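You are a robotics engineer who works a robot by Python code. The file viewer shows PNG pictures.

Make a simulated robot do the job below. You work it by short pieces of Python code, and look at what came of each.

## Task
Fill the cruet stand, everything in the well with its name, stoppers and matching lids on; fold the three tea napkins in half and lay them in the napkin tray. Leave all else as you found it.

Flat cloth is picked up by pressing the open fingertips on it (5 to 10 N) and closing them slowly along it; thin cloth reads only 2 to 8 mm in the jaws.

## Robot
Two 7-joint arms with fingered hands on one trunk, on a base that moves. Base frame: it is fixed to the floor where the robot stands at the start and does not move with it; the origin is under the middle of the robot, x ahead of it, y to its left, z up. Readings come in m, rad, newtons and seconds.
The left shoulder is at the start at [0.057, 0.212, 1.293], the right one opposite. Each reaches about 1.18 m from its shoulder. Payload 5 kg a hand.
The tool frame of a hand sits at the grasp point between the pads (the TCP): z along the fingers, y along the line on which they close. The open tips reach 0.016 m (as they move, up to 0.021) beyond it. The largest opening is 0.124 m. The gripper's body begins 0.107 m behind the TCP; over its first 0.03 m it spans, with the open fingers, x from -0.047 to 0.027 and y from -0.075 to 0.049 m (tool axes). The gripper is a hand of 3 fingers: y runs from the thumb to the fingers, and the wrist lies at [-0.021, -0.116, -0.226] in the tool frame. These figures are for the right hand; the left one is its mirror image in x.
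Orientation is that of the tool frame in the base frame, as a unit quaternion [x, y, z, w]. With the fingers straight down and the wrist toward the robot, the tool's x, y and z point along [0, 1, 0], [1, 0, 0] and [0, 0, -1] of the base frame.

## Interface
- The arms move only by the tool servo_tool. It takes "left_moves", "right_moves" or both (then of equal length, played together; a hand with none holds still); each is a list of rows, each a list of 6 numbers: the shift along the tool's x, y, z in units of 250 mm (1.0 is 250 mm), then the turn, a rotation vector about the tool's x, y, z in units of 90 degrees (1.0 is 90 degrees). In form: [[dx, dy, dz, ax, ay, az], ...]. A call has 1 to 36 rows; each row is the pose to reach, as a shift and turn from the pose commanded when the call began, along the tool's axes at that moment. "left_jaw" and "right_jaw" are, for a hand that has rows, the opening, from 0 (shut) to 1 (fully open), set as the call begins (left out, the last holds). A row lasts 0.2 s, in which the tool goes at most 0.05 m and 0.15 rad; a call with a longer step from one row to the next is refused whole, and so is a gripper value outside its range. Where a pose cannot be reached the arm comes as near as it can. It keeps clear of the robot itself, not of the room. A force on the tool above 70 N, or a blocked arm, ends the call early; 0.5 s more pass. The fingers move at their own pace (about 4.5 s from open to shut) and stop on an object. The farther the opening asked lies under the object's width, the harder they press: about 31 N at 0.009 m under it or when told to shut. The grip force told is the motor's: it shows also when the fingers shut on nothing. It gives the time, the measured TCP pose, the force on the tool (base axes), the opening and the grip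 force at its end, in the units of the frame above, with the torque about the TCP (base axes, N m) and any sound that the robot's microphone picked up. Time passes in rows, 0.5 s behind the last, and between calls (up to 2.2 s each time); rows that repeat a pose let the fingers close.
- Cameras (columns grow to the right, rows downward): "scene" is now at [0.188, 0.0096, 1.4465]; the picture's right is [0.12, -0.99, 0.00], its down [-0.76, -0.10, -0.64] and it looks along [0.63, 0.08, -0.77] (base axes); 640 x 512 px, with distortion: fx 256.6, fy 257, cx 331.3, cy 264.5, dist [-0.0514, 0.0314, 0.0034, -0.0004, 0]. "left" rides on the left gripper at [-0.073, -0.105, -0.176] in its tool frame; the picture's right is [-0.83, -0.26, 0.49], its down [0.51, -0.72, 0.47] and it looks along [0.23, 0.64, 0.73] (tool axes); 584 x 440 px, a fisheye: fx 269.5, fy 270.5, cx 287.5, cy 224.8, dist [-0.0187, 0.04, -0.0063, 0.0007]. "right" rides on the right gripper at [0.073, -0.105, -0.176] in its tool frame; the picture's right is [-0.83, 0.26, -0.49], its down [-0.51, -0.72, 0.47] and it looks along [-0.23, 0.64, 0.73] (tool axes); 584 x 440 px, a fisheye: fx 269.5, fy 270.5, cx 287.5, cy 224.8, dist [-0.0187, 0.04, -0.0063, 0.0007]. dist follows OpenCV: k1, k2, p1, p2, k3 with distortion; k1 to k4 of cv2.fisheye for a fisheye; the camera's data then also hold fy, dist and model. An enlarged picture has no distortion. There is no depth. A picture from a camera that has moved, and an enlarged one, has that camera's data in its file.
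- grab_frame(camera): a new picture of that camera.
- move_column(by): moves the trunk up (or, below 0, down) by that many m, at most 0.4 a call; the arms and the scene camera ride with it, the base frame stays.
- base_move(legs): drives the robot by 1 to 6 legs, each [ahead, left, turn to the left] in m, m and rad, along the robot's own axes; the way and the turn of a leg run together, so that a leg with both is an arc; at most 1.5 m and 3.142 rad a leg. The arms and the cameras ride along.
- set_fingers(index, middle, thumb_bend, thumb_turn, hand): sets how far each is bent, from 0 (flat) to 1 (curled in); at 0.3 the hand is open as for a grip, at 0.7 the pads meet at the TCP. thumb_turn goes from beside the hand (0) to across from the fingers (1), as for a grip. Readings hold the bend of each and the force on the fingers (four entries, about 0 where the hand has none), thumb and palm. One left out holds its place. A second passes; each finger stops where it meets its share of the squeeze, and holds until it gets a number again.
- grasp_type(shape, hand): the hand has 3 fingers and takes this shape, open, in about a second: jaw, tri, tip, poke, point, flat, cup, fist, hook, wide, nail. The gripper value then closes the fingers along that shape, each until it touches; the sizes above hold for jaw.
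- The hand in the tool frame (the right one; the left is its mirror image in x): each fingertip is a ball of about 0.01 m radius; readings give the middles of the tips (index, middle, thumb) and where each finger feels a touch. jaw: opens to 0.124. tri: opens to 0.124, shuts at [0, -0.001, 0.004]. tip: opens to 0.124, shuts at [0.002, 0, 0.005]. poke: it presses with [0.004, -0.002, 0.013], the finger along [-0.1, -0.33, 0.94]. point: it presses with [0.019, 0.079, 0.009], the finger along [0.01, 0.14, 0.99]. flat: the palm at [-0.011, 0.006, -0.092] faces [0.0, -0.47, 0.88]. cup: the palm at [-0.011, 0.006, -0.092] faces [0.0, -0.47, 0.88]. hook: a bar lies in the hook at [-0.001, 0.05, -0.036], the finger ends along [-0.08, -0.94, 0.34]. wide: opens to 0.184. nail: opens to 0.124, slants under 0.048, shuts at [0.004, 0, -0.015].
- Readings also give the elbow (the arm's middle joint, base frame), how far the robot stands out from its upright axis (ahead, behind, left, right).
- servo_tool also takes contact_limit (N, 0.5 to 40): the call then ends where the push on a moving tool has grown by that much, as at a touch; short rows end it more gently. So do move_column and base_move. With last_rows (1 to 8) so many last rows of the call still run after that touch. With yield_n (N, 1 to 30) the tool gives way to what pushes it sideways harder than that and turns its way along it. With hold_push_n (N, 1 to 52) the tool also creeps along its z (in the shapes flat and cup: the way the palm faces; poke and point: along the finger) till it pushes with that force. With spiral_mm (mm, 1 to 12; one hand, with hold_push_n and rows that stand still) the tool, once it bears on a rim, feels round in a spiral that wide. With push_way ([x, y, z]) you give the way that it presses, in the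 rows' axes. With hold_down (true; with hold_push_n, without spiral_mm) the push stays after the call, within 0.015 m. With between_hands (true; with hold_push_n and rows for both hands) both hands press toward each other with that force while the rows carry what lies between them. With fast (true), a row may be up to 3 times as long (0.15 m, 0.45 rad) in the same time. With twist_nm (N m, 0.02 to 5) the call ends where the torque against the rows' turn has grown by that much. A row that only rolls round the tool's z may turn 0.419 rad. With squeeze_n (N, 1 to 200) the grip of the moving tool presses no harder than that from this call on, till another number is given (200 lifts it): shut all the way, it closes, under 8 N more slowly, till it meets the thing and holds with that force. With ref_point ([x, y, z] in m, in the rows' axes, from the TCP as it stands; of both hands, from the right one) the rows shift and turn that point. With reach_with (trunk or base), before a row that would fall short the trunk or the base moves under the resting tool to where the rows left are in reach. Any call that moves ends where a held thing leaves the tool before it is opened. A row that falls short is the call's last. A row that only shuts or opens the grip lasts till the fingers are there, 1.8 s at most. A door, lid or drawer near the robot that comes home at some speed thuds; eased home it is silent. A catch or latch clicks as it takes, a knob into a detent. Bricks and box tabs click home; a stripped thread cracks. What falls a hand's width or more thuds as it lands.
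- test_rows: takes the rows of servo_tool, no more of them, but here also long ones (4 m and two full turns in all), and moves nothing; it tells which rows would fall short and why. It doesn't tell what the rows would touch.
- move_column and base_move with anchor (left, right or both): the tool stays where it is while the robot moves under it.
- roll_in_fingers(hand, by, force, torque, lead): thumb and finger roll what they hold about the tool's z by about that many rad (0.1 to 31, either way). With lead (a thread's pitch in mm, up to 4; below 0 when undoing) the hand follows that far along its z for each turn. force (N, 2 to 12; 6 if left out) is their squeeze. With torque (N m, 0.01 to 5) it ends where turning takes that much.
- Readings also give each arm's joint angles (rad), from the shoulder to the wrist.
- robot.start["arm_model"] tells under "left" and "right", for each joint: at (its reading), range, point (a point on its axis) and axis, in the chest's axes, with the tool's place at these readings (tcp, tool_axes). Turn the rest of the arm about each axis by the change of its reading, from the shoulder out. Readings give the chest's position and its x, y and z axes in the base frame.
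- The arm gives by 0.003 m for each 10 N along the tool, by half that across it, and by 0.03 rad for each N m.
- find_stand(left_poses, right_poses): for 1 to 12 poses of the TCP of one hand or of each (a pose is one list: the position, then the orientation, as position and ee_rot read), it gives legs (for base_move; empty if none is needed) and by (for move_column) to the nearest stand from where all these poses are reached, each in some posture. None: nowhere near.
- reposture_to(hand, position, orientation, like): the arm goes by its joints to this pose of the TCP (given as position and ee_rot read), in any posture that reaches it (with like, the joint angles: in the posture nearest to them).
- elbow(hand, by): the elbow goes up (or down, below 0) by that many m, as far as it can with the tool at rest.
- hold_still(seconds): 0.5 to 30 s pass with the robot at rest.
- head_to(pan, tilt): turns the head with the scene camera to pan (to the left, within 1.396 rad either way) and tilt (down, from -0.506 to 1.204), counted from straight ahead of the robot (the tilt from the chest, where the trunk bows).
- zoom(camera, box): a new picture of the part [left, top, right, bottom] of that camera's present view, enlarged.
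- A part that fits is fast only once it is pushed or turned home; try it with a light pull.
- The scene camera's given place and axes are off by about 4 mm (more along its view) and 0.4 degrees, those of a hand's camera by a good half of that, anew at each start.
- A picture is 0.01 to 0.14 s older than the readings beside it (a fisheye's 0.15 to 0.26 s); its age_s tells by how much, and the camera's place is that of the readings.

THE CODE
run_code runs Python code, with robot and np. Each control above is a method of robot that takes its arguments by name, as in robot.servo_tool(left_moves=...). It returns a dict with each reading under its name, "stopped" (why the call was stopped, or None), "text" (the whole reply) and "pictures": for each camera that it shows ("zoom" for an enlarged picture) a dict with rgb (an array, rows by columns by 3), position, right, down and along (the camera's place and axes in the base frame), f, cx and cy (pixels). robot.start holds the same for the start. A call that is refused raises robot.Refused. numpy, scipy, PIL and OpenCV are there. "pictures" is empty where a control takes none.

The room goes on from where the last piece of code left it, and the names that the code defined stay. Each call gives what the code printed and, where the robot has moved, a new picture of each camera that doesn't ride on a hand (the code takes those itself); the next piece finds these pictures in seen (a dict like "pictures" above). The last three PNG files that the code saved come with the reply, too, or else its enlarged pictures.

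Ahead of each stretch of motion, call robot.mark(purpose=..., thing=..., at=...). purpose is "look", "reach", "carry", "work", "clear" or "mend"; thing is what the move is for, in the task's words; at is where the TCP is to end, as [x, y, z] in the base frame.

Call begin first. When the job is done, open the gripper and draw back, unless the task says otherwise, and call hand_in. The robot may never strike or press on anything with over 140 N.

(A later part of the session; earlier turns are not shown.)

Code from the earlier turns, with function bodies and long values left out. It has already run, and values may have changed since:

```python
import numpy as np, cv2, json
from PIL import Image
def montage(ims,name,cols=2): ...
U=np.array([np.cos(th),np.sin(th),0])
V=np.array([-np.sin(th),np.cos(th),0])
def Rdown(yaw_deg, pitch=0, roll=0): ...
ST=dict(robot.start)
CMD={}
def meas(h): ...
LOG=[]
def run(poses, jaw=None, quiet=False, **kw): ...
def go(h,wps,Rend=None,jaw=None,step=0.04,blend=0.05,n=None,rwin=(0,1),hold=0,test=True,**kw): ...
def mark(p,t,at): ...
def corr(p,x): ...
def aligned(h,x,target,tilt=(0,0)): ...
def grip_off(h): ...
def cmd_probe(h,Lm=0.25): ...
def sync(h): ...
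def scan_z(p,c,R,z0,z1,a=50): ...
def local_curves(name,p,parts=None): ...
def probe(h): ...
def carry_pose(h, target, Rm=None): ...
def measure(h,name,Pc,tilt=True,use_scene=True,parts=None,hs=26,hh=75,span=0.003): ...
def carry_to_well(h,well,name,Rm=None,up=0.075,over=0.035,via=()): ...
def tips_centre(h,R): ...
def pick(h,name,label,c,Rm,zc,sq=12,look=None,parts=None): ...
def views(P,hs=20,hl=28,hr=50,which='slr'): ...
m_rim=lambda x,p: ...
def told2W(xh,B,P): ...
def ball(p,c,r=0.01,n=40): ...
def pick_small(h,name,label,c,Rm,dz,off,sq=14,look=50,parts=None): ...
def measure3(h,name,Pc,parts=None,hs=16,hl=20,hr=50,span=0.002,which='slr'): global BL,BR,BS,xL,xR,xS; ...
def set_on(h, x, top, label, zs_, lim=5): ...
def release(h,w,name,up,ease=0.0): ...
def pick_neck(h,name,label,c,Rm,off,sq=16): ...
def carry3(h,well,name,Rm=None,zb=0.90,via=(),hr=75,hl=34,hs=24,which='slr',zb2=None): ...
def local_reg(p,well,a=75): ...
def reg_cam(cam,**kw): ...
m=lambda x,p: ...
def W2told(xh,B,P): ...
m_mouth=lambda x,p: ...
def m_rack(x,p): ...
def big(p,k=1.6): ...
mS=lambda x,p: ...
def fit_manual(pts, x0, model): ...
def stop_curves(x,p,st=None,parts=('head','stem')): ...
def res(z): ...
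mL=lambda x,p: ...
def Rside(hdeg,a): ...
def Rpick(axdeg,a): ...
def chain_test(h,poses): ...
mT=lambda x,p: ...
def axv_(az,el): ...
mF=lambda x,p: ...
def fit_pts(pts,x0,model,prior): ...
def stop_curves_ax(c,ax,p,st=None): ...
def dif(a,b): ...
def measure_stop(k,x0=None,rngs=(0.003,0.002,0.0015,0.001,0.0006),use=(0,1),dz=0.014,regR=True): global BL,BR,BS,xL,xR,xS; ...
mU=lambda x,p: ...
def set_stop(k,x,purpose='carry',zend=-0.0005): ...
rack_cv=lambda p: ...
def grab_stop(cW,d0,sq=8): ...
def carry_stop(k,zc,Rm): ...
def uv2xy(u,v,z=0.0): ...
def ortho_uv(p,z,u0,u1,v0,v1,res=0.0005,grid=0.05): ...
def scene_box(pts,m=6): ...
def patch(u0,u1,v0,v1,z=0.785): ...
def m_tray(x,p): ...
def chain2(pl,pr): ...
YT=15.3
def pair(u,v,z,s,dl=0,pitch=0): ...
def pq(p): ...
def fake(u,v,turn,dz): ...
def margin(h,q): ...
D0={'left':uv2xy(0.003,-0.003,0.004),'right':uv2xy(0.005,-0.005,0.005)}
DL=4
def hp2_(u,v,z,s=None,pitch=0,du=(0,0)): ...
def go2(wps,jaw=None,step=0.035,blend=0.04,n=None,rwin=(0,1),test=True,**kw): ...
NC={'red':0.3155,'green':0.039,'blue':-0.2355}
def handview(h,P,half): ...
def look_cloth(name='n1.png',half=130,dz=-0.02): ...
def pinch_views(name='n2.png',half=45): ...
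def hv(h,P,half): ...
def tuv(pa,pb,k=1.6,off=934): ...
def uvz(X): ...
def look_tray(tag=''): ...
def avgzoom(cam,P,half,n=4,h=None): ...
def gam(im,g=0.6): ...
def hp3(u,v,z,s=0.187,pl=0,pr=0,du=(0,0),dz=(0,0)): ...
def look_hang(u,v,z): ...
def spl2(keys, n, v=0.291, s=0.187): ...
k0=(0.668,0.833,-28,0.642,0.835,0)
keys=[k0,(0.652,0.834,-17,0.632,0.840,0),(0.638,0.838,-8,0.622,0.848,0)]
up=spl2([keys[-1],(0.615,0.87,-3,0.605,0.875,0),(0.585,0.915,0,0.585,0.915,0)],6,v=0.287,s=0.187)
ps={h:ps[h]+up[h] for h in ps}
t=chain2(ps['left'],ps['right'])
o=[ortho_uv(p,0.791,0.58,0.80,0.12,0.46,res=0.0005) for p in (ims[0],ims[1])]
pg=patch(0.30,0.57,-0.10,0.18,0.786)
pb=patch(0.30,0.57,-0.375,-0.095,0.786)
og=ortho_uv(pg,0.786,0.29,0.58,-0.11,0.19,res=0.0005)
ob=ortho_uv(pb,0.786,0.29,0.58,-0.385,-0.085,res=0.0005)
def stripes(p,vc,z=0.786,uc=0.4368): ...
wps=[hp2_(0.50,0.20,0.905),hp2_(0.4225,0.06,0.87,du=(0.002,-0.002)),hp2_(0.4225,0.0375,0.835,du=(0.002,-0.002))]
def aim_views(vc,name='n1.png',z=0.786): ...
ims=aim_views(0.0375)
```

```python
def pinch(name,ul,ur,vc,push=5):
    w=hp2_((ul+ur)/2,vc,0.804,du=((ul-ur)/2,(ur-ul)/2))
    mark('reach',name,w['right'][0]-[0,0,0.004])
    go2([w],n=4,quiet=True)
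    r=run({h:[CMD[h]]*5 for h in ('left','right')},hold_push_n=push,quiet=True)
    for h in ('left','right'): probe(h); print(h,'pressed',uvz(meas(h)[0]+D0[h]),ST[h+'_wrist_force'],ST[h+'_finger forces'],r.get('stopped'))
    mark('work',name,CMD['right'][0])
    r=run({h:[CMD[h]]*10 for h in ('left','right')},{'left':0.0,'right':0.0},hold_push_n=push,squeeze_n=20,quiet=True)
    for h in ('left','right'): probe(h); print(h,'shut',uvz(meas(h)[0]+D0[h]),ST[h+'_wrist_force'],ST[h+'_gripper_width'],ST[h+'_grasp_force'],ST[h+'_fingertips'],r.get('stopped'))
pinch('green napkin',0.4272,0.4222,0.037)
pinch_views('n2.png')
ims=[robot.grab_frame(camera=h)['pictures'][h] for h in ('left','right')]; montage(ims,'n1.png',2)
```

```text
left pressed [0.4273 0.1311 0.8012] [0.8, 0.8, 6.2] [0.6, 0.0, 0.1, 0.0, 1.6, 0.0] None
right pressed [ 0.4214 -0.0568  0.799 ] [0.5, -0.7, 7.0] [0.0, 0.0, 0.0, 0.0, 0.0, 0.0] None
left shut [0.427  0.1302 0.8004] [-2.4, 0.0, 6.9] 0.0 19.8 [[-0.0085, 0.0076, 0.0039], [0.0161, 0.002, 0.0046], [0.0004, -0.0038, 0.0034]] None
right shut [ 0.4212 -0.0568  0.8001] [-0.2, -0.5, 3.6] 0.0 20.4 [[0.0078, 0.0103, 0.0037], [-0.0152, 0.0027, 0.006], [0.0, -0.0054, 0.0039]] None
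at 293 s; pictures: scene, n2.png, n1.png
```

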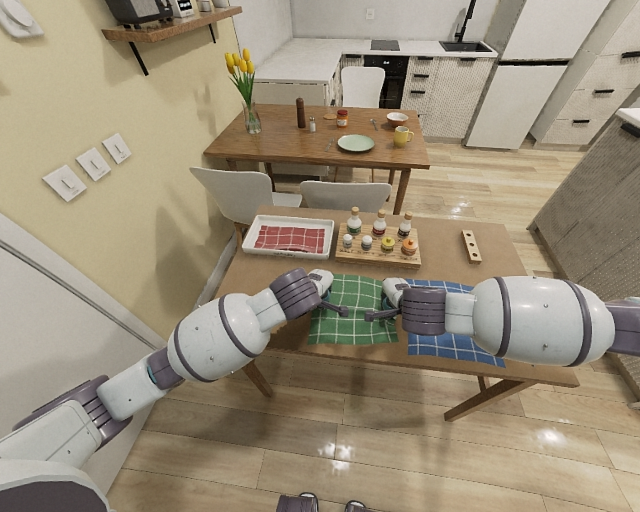

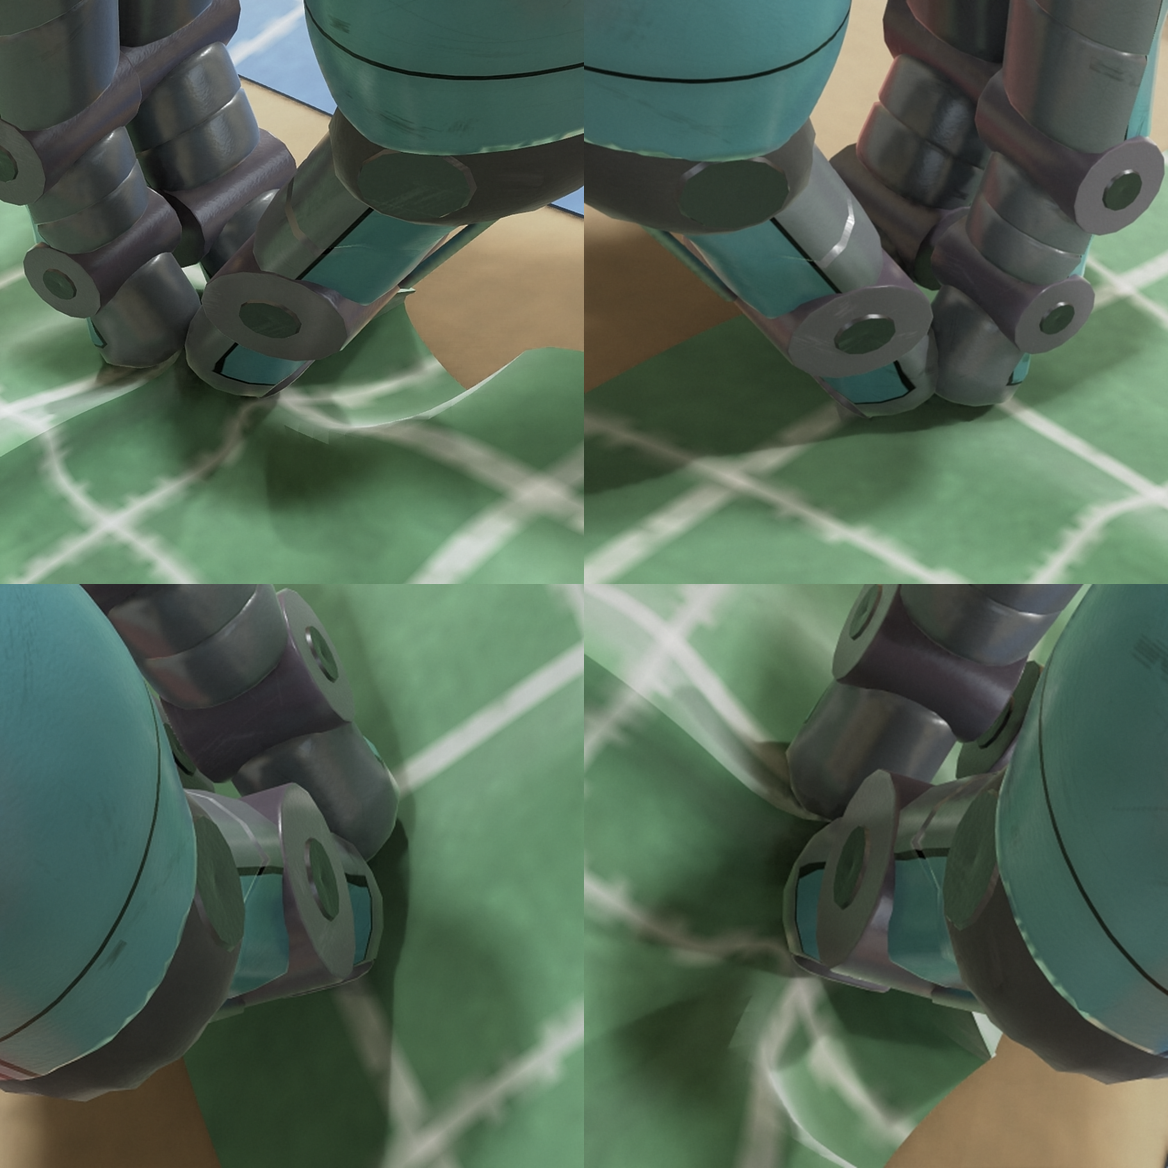

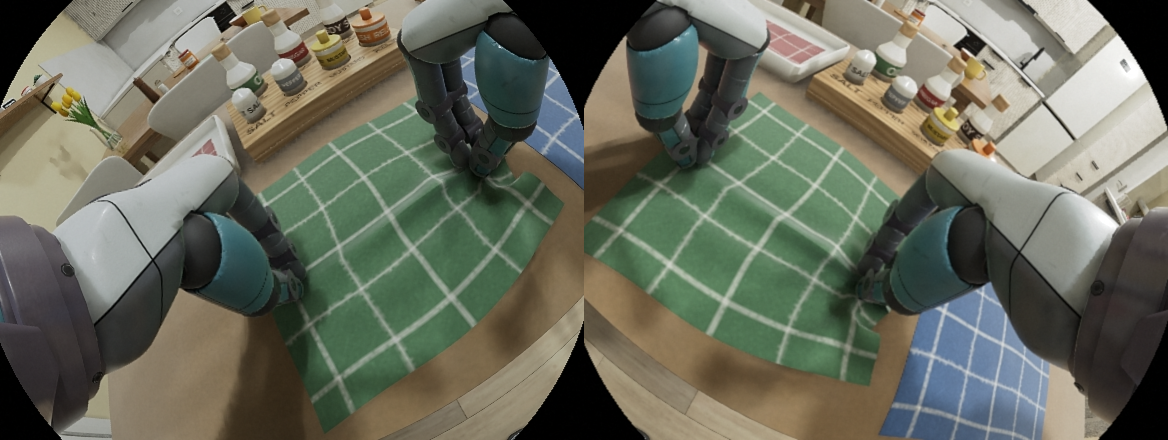

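```python
def aim_views(vc,name='n1.png',z=0.786,u0=0.29,u1=0.58):
    ims=[corr(robot.grab_frame(camera=h)['pictures'][h],np.r_[D0[h],0,0,0]) for h in ('left','right')]
    o=[ortho_uv(p,z,u0,u1,vc-0.15,vc+0.15,res=0.0005) for p in ims]
    for im in o:
        for h in ('left','right'):
            P,Rm=meas(h)
            for t in ST[h+'_fingertips']:
                X=P+D0[h]+Rm@np.array(t); cv2.circle(im,(int((vc+0.15-X@V)/0.0005),int((u1-X@U)/0.0005)),4,(255,0,0),-1)
    montage(o,name,2); return ims
ims=aim_views(0.0375)
b=[avgzoom('left',meas('right')[0]+D0['right']+[0,0,-0.01],60,2),avgzoom('right',meas('right')[0]+D0['right']+[-0.02,0,-0.012],70,2)]
montage([gam(z['rgb'],0.75) for z in b],'n2.png',2)
for t in LOG[-2:]: print(t[:1800]); print('---')
```

```text
time: 289.3
left_position: [0.3724, 0.2409, 0.7972]
left_ee_rot: [0.633, 0.774, 0.0, 0.002]
left_wrist_force: [0.8, 0.8, 6.2]
left_mean force: [0.81, 0.56, 3.89]
left_ft_torque: [-0.15, 0.16, -0.03]
left_gripper_width: 0.0374
left_grasp_force: 0.0
left_shape: jaw
left_bend: [0.57, 0.57, 0.58, 1.0]
left_finger forces: [0.6, 0.0, 0.1, 0.0, 1.6, 0.0]
left_fingertips: [[-0.008, 0.0283, 0.0056], [0.0163, 0.0298, 0.0048], [-0.0003, -0.0301, 0.0042]]
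left_touch: [[-0.0135, 0.0312, 0.0169], -, [-0.0054, -0.0347, 0.0174]]
left_joint angles: [0.698, 0.614, -0.799, 2.183, 0.173, -1.475, 0.895]
left_elbow: [-0.075, 0.5162, 0.916]
right_position: [0.4134, 0.0594, 0.794]
right_ee_rot: [0.579, 0.816, 0.0, -0.002]
right_wrist_force: [0.5, -0.7, 7.0]
right_mean force: [0.3, -0.21, 2.99]
right_ft_torque: [-0.03, 0.13, 0.02]
right_gripper_width: 0.04
right_grasp_force: 0.0
right_shape: jaw
right_bend: [0.57, 0.57, 0.57, 1.0]
right_finger forces: [0.0, 0.0, 0.0, 0.0, 0.0, 0.0]
right_fingertips: [[0.0083, 0.0292, 0.0049], [-0.0163, 0.0296, 0.005], [-0.0002, -0.0314, 0.0037]]
right_joint angles: [1.529, 0.853, -1.789, 2.201, -2.798, 1.255, -1.569]
right_elbow: [0.344, -0.4229, 1.1459]
left joints allow a turn about the tool's z of: [4.363, -0.873]
right joints allow a turn about the tool's z of: [5.236, -1.222]
trunk travel left (down, up): [-0.483, 0.08]
robot x, y, heading: [-0.1502, 0.0116, 0.263]
stands out: [0.64, 0.26, 0.56, 0.63]
chest position: [-0.1157, 0.0215, 1.3009]
chest axes: [[0.8954, 0.2433, -0.373], [-0.2622, 0.965, 0.0001], [0.3599, 0.0977, 0.9278]]
head pan, tilt: [0.124, 0.88]
---
time: 293.3
left_position: [0.3724, 0.24, 0.7964]
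left_ee_rot: [0.634, 0.773, 0.0, 0.002]
left_wrist_force: [-2.4, 0.0, 6.9]
left_mean force: [-1.33, -0.89, 4.52]
left_ft_torque: [-0.09, 0.14, -0.02]
left_gripper_width: 0.0
left_grasp_force: 19.8
left_shape: jaw
left_bend: [0.7, 0.72, 0.7, 1.0]
left_finger forces: [0.0, 0.1, 0.0, 0.0, 0.1, 0.1]
left_fingertips: [[-0.0085, 0.0076, 0.0039], [0.0161, 0.002, 0.0046], [0.0004, -0.0038, 0.0034]]
left_joint angles: [0.696, 0.613, -0.799, 2.182, 0.173, -1.471, 0.894]
left_elbow: [-0.0749, 0.5151, 0.915]
right_position: [0.4132, 0.0593, 0.7951]
right_ee_rot: [0.579, 0.816, 0.001, 0.0]
right_wrist_force: [-0.2, -0.5, 3.6]
right_mean force: [-0.32, -0.45, 4.77]
right_ft_torque: [0.01, -0.01, 0.02]
right_gripper_width: 0.0
right_grasp_force: 20.4
right_shape: jaw
right_bend: [0.7, 0.71, 0.7, 1.0]
right_finger forces: [0.0, 0.0, 0.0, 0.0, 0.0, 0.1]
right_fingertips: [[0.0078, 0.0103, 0.0037], [-0.0152, 0.0027, 0.006], [0.0, -0.0054, 0.0039]]
right_joint angles: [1.529, 0.853, -1.789, 2.204, -2.8, 1.26, -1.569]
right_elbow: [0.344, -0.4229, 1.1459]
left joints allow a turn about the tool's z of: [4.363, -0.873]
right joints allow a turn about the tool's z of: [5.236, -1.222]
trunk travel left (down, up): [-0.483, 0.08]
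robot x, y, heading: [-0.1502, 0.0116, 0.263]
stands out: [0.62, 0.26, 0.56, 0.63]
chest position: [-0.1157, 0.0215, 1.3009]
chest axes: [[0.8953, 0.2434, -0.373], [-0.2623, 0.965, 0.0001], [0.36, 0.0977, 0.9278]]
head pan, tilt: [0.124, 0.88]
---
at 293 s; pictures: n1.png, n2.png
```

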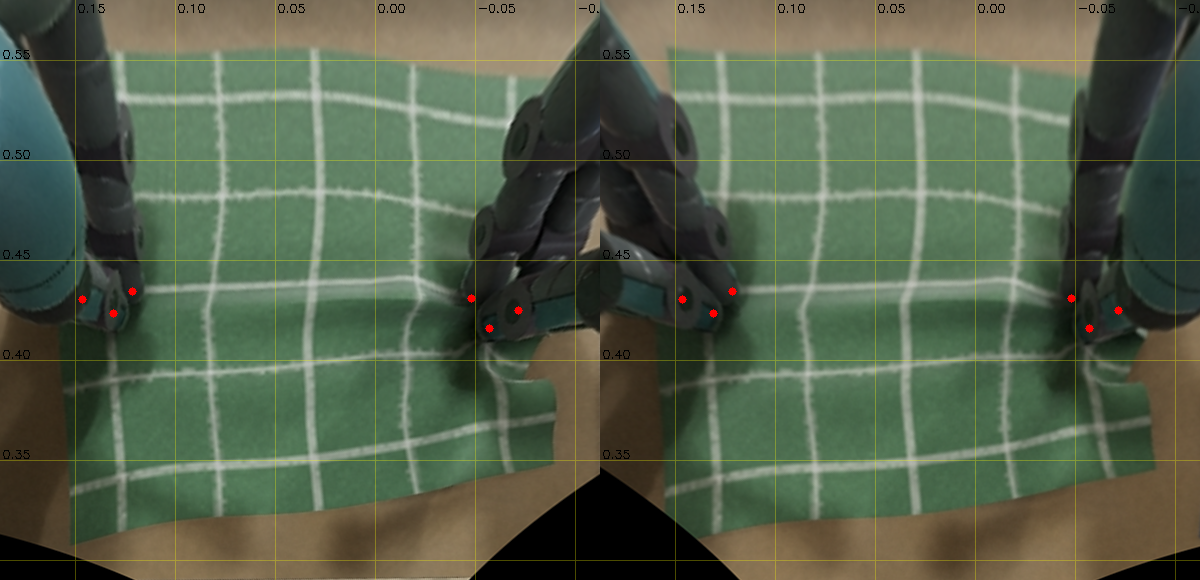

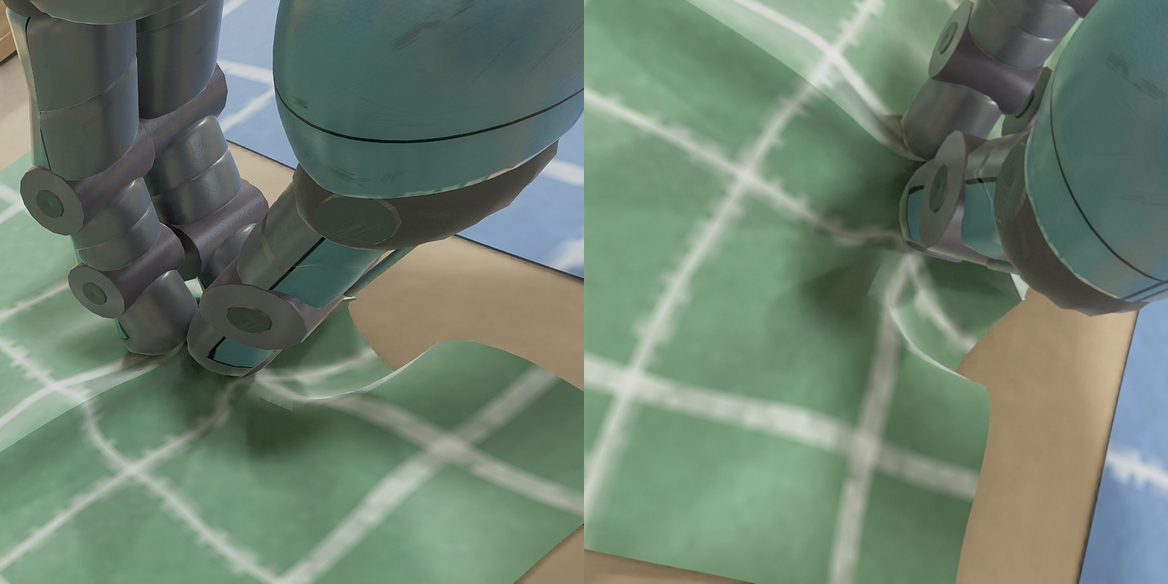

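```python
ps={h:[(CMD[h][0]+[0,0,dz],CMD[h][1]) for dz in (0.006,0.014,0.021,0.024)] for h in ('left','right')}
mark('mend','green napkin',ps['right'][-1][0])
r=run(ps,{'left':0.05},quiet=True)
for h in ('left','right'): print(h,uvz(meas(h)[0]+D0[h]),ST[h+'_wrist_force'],ST[h+'_gripper_width'],ST[h+'_grasp_force'],ST[h+'_fingertips'],r.get('stopped'))
ims=aim_views(0.0375)
b=[avgzoom('left',meas('right')[0]+D0['right']+[0,0,-0.02],60,2),avgzoom('right',meas('right')[0]+D0['right']+[-0.01,0,-0.025],70,2)]
montage([gam(z['rgb'],0.75) for z in b],'n2.png',2)
```

```text
left [0.4277 0.1311 0.8222] [0.1, 0.5, 0.1] 0.049 0.1 [[-0.0076, 0.035, 0.0051], [0.0159, 0.0335, 0.0046], [0.0001, -0.0358, 0.0023]] None
right [ 0.4219 -0.057   0.8219] [-0.1, 0.0, 0.2] 0.0 20.0 [[0.0078, 0.0103, 0.0037], [-0.0152, 0.0027, 0.006], [0.0, -0.0054, 0.0039]] None
at 295 s; pictures: scene, n1.png, n2.png
```

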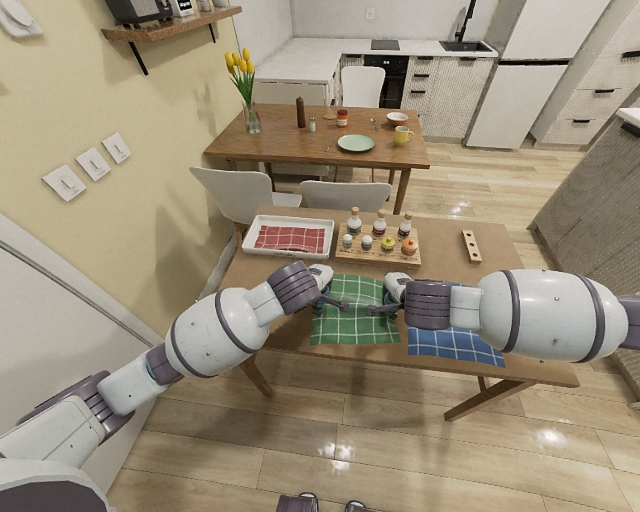

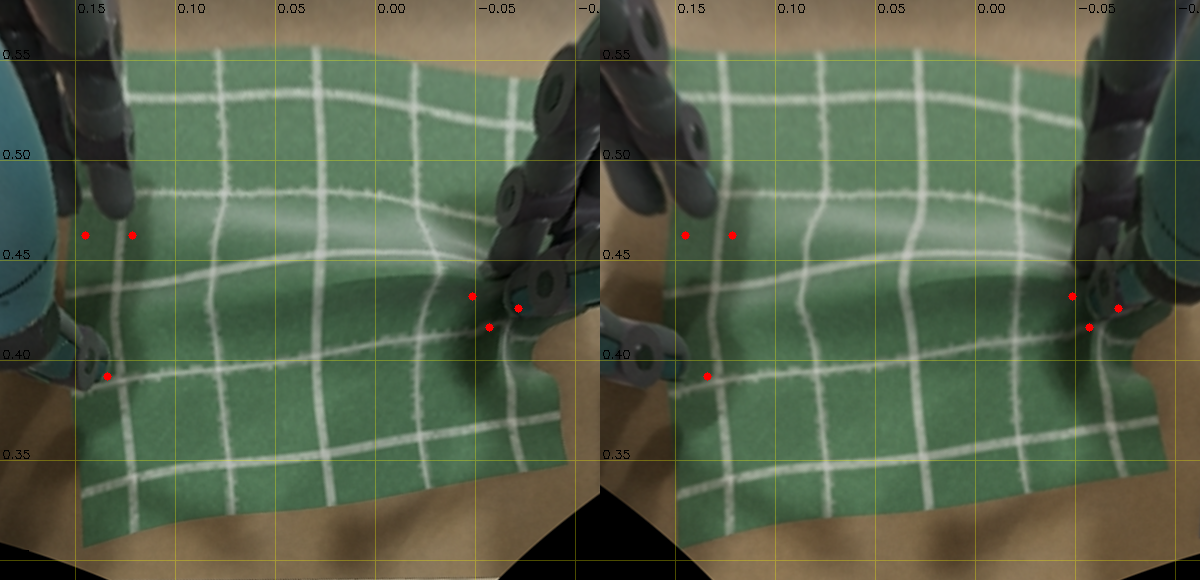

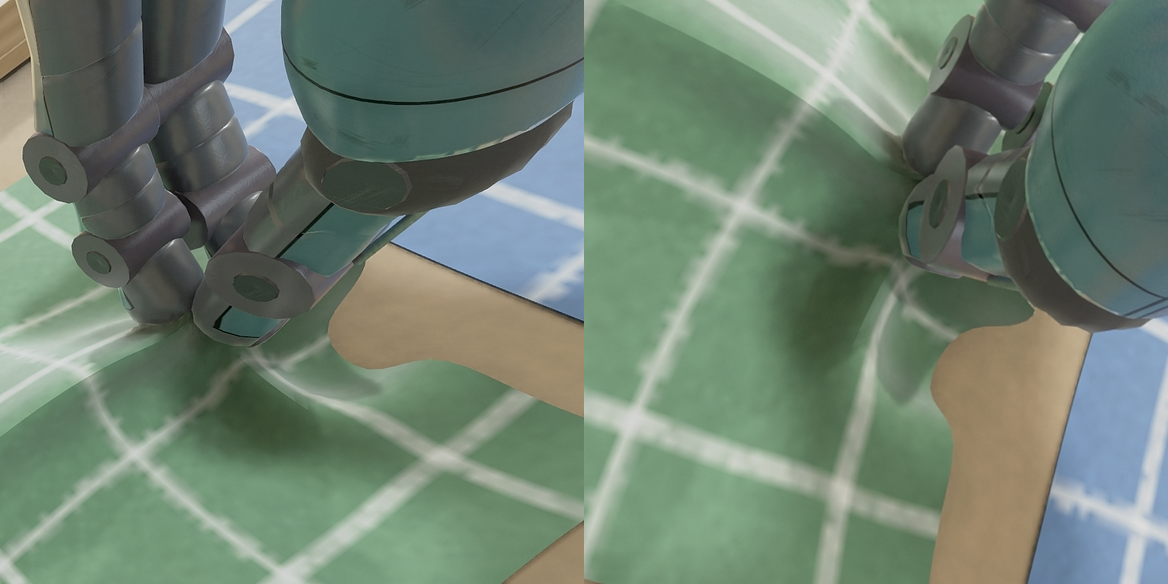

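```python
tgt=uv2xy(0.424,-0.049,0.862)-D0['right']
mark('work','green napkin',tgt)
r=go('right',[tgt],n=5,quiet=True)
for h in ('left','right'): print(h,uvz(meas(h)[0]+D0[h]),ST[h+'_wrist_force'],ST[h+'_gripper_width'],ST[h+'_grasp_force'],ST[h+'_fingertips'],r.get('stopped'))
ims=aim_views(0.0375)
b=[avgzoom('left',meas('right')[0]+D0['right']+[0,0,-0.03],70,2),avgzoom('right',meas('left')[0]+D0['left']+[0,-0.02,-0.03],60,2)]
montage([gam(z['rgb'],0.75) for z in b],'n2.png',2)
montage(ims,'n3.png',2)
```

```text
left [0.4277 0.1311 0.8221] [0.3, 0.6, -0.2] 0.049 0.0 [[-0.0076, 0.035, 0.0051], [0.0159, 0.0335, 0.0046], [0.0001, -0.0358, 0.0023]] None
right [ 0.4248 -0.0494  0.8631] [-0.1, 0.1, -0.2] 0.0 20.0 [[0.0078, 0.0103, 0.0037], [-0.0152, 0.0027, 0.006], [0.0, -0.0054, 0.0039]] None
at 296 s; pictures: scene, n1.png, n2.png, n3.png
```

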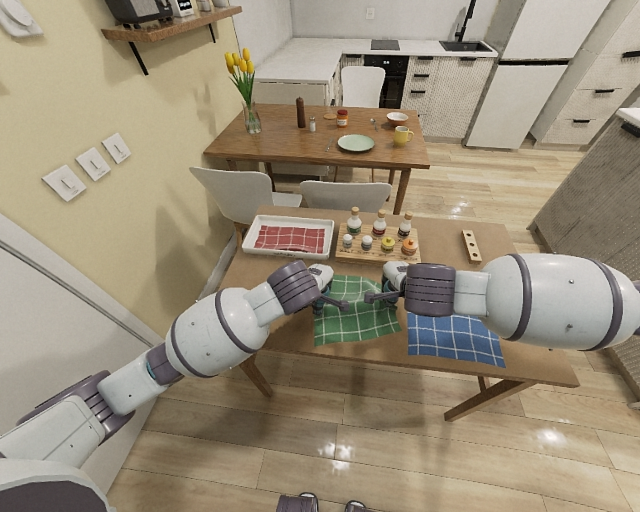

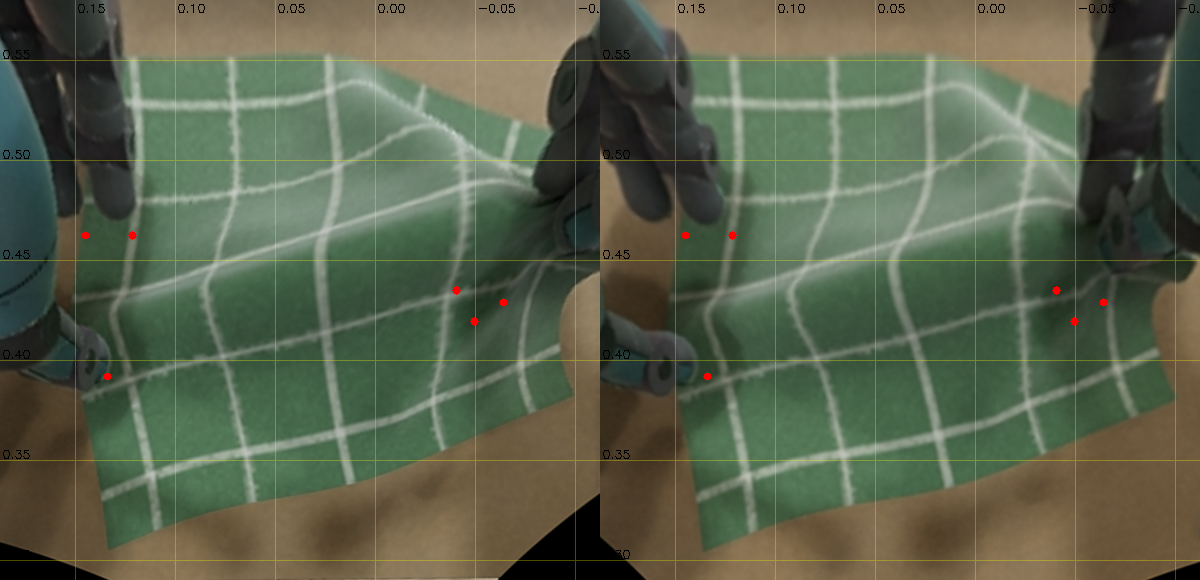

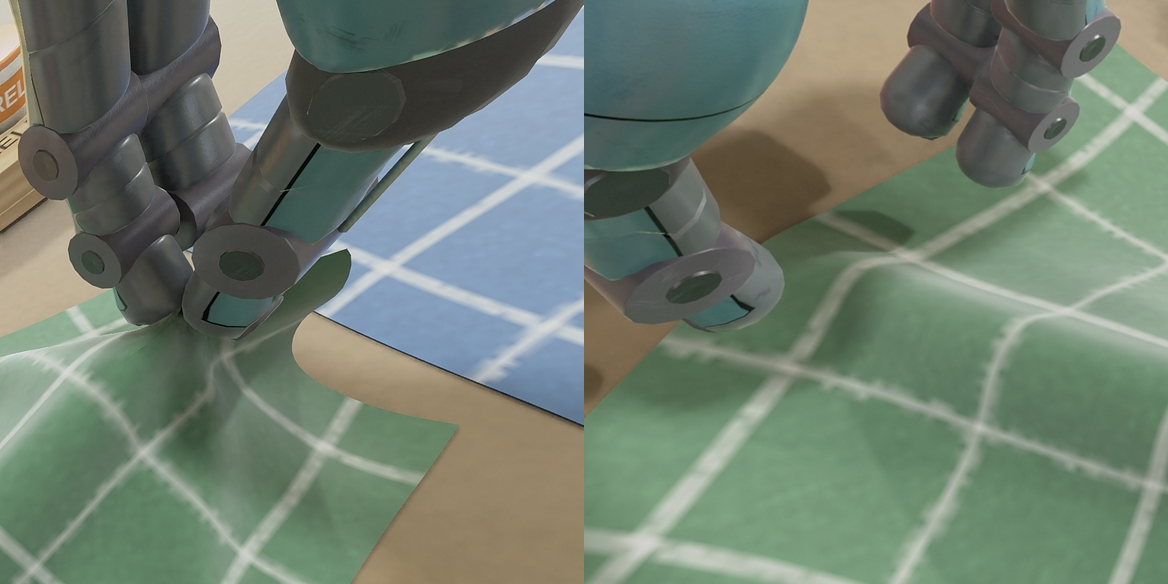

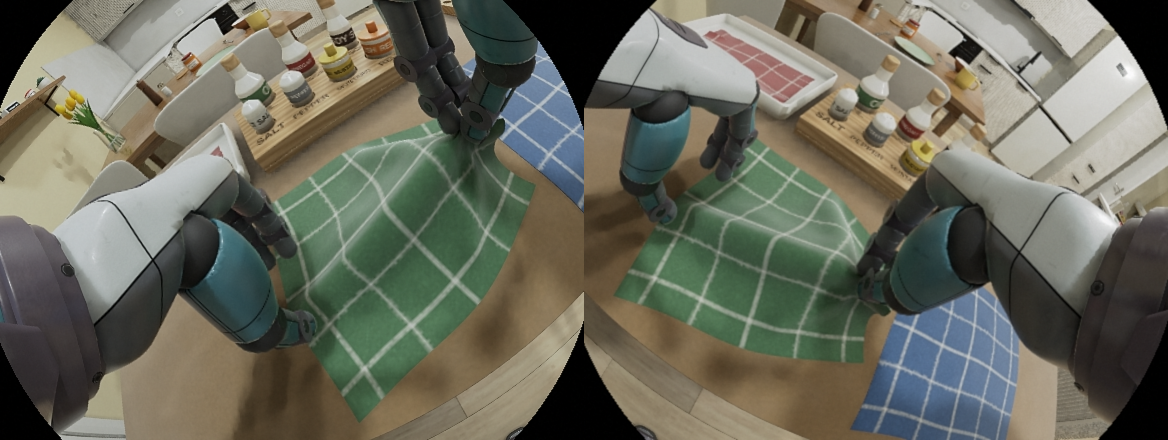

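```python
def pinch1(h,name,u,v,w=0.055,push=5,pitch=-2,n=5,nshut=11):
    Rm=Rdown(YT+(-DL if h=='left' else DL),pitch); tgt=uv2xy(u,v,0.804)-D0[h]
    mark('reach',name,tgt-[0,0,0.004])
    P=CMD[h][0]; mid=np.r_[tgt[:2],max(tgt[2]+0.012,min(P[2],tgt[2]+0.02))]
    go(h,[mid,tgt],Rm,jaw=w,n=n,blend=0.01,quiet=True)
    r=run({h:[CMD[h]]*5},hold_push_n=push,quiet=True); probe(h)
    print(h,'pressed',uvz(meas(h)[0]+D0[h]),ST[h+'_wrist_force'],ST[h+'_finger forces'],ST[h+'_fingertips'],r.get('stopped'))
    mark('work',name,CMD[h][0])
    r=run({h:[CMD[h]]*nshut},{h:0.0},hold_push_n=push,squeeze_n=20,quiet=True); probe(h)
    T=np.array(ST[h+'_fingertips'])
    print(h,'shut',uvz(meas(h)[0]+D0[h]),ST[h+'_wrist_force'],ST[h+'_gripper_width'],ST[h+'_grasp_force'],ST[h+'_fingertips'],np.linalg.norm(T[:2]-T[2],axis=1),r.get('stopped'))
pinch1('left','green napkin',0.4175,0.1235)
pinch_views('n2.png')
ims=[robot.grab_frame(camera=h)['pictures'][h] for h in ('left','right')]; montage(ims,'n1.png',2)
```

```text
left pressed [0.4174 0.1232 0.8017] [1.1, 0.1, 6.1] [0.0, 0.1, 0.0, 0.0, 0.9, 0.1] [[-0.0073, 0.0371, 0.0052], [0.0165, 0.0363, 0.0051], [0.0, -0.0385, 0.0027]] None
left shut [0.4171 0.1224 0.8009] [-1.8, -0.8, 5.2] 0.0 20.0 [[-0.0044, -0.0033, 0.0034], [0.0152, -0.0021, 0.0017], [0.001, -0.0206, 0.0033]] [0.0181 0.0234] None
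at 303 s; pictures: scene, n2.png, n1.png
```

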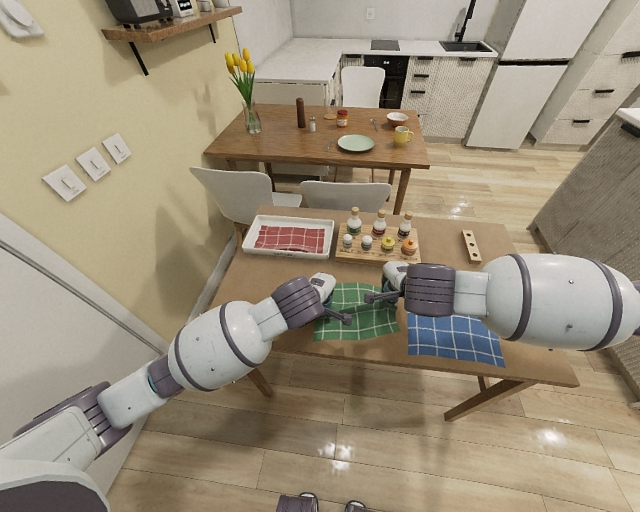

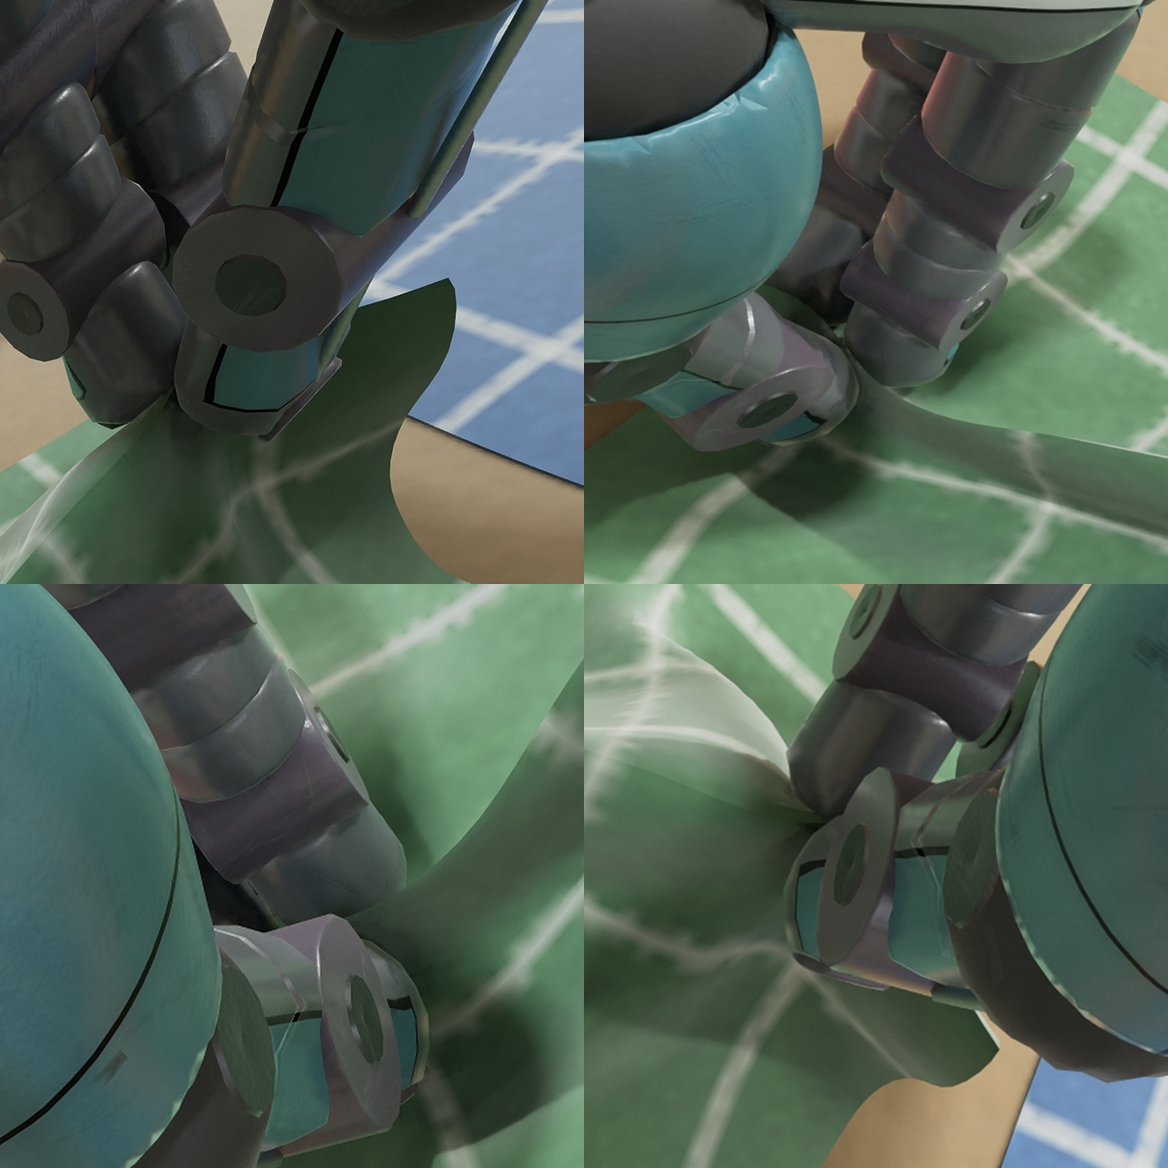

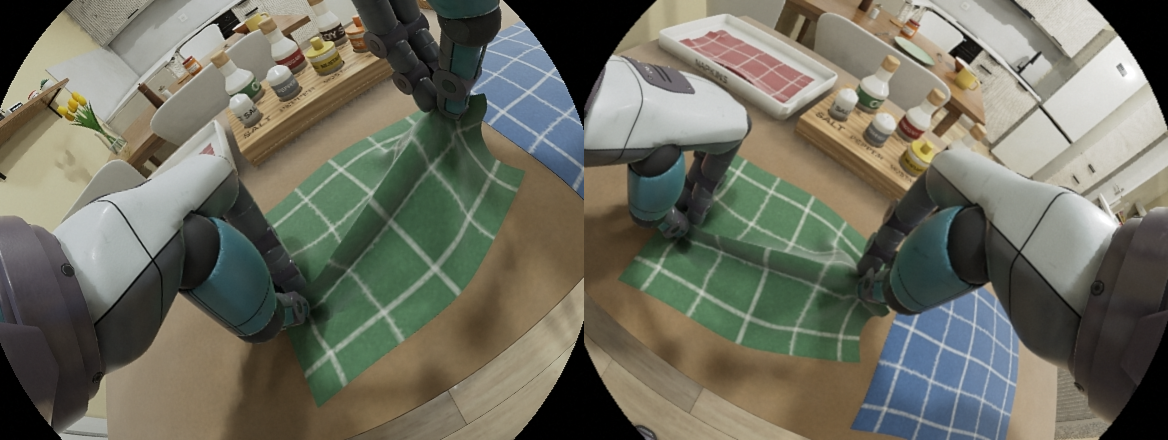

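```python
tgt=uv2xy(0.434,0.135,0.863)-D0['left']
mark('work','green napkin',tgt)
mid=uv2xy(0.419,0.1245,0.822)-D0['left']
r=go('left',[mid,tgt],Rdown(YT-DL,0),n=7,blend=0.02,quiet=True)
for h in ('left','right'): print(h,uvz(meas(h)[0]+D0[h]),ST[h+'_wrist_force'],ST[h+'_gripper_width'],ST[h+'_grasp_force'],ST[h+'_fingertips'],r.get('stopped'))
pinch_views('n2.png',55)
ims=[robot.grab_frame(camera=h)['pictures'][h] for h in ('left','right')]; montage(ims,'n1.png',2)
ps_=patch(0.30,0.57,-0.10,0.18,0.82); Image.fromarray(ps_['rgb']).save('n3.png')
```

```text
left [0.4345 0.135  0.8627] [0.4, -0.2, 0.0] 0.0 20.1 [[-0.0044, -0.0033, 0.0034], [0.0152, -0.0021, 0.0017], [0.001, -0.0206, 0.0033]] None
right [ 0.4246 -0.0496  0.862 ] [0.1, 0.1, -0.3] 0.0 19.8 [[0.0078, 0.0103, 0.0037], [-0.0152, 0.0027, 0.006], [0.0013, -0.0062, 0.0049]] None
at 305 s; pictures: scene, n2.png, n1.png, n3.png
```

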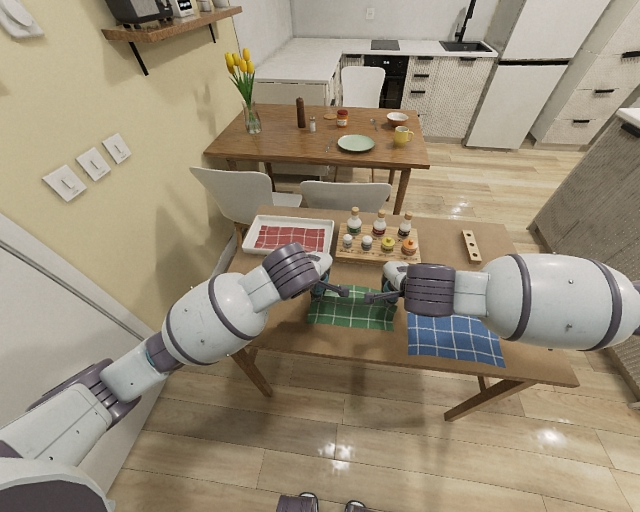

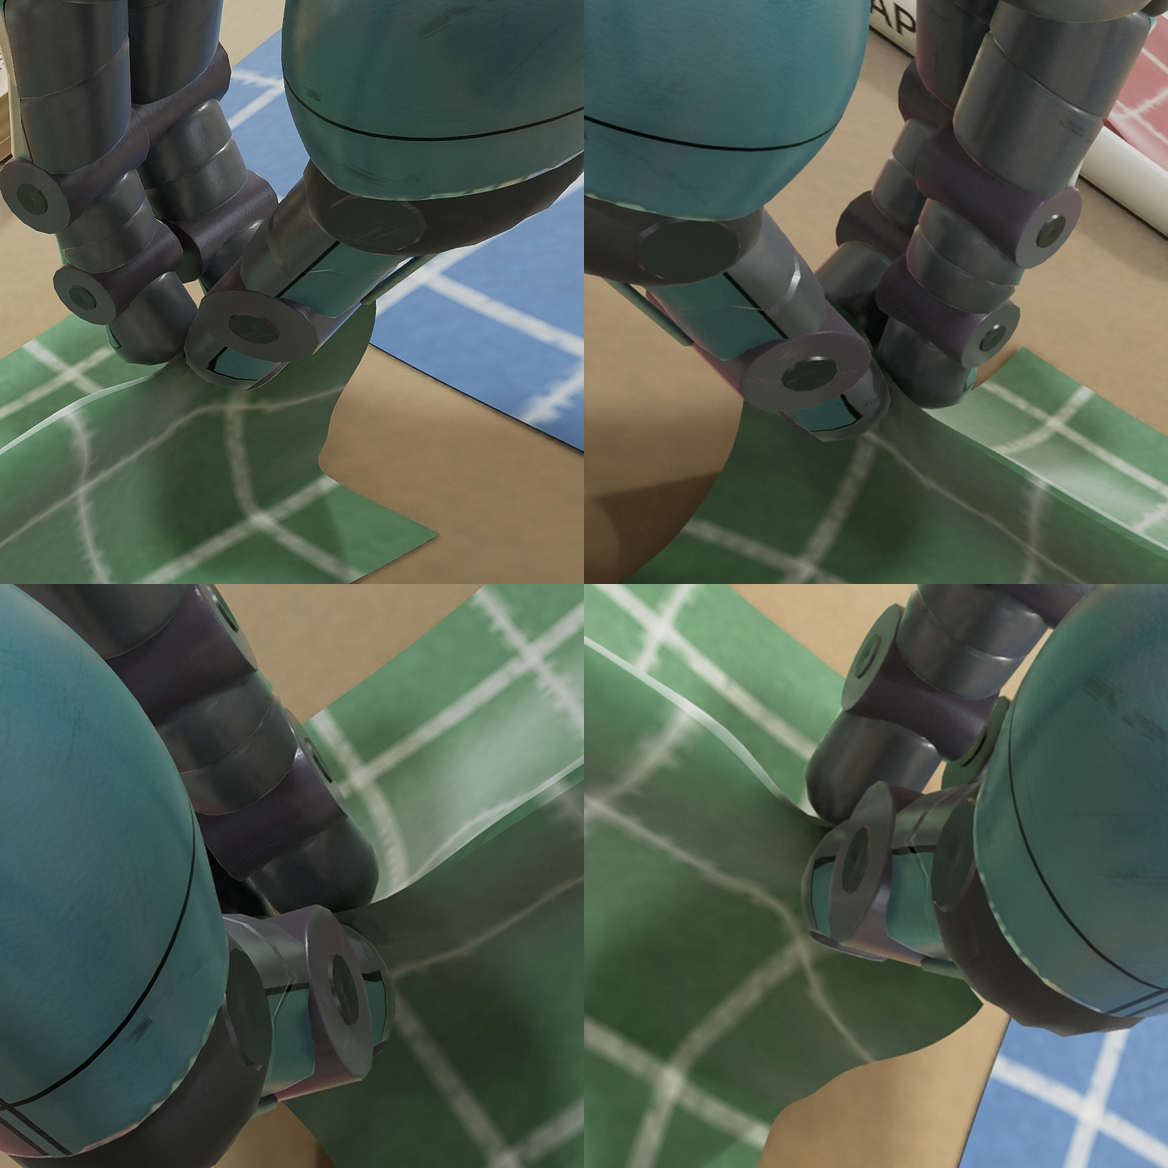

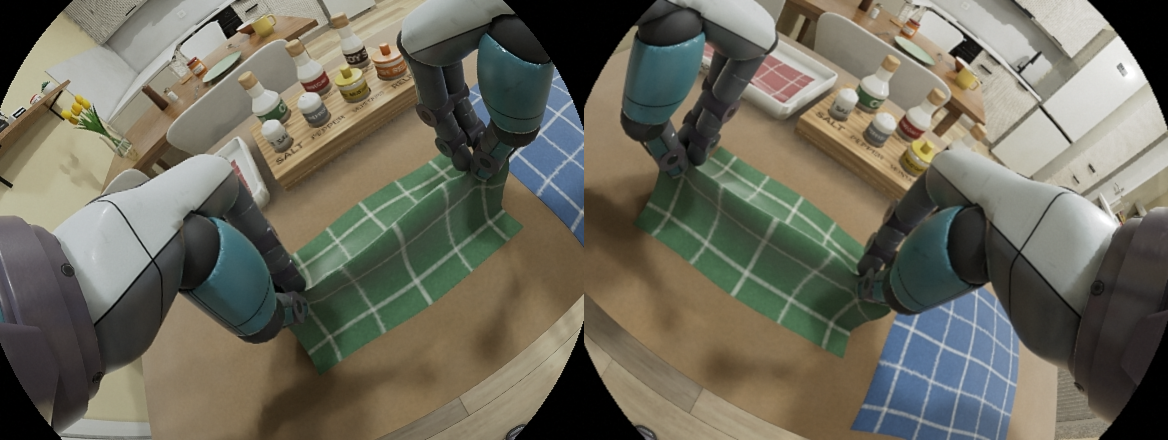

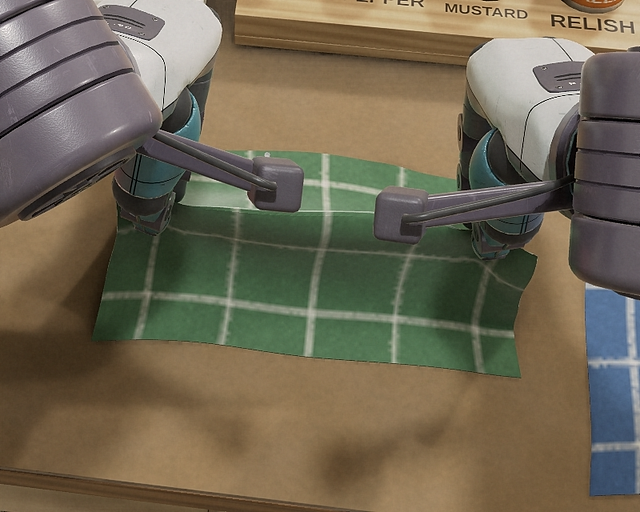

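```python
probe('left'); probe('right')
du=(0.006,-0.006)
wps=[hp2_(0.430,0.043,0.945,s=0.186,du=du),hp2_(0.45,0.22,0.957,s=0.186,du=du),hp2_(0.51,0.289,0.955,s=0.186,du=du)]
mark('carry','green napkin',wps[-1]['right'][0])
r=go2(wps,n=17,blend=0.05,quiet=True)
for h in ('left','right'): print(h,uvz(meas(h)[0]+D0[h]),ST[h+'_wrist_force'],ST[h+'_gripper_width'],ST[h+'_grasp_force'],ST[h+'_fingertips'],r.get('stopped'))
ims,ps_=look_hang(0.53,0.29,0.955)
c=uv2xy(0.5,0.29,0.89)
a=[hv(h,c,120) for h in ('left','right')]
montage(a,'n2.png',2)
```

```text
left [0.5167 0.3822 0.9549] [0.2, 0.4, -0.4] 0.0 19.8 [[-0.0044, -0.0033, 0.0034], [0.0152, -0.0021, 0.0017], [0.001, -0.0206, 0.0033]] None
right [0.504  0.196  0.9551] [0.1, -0.1, -0.2] 0.0 20.0 [[0.0078, 0.0103, 0.0037], [-0.0152, 0.0027, 0.006], [0.0013, -0.0062, 0.0049]] None
at 311 s; pictures: scene, n1.png, n3.png, n2.png
```

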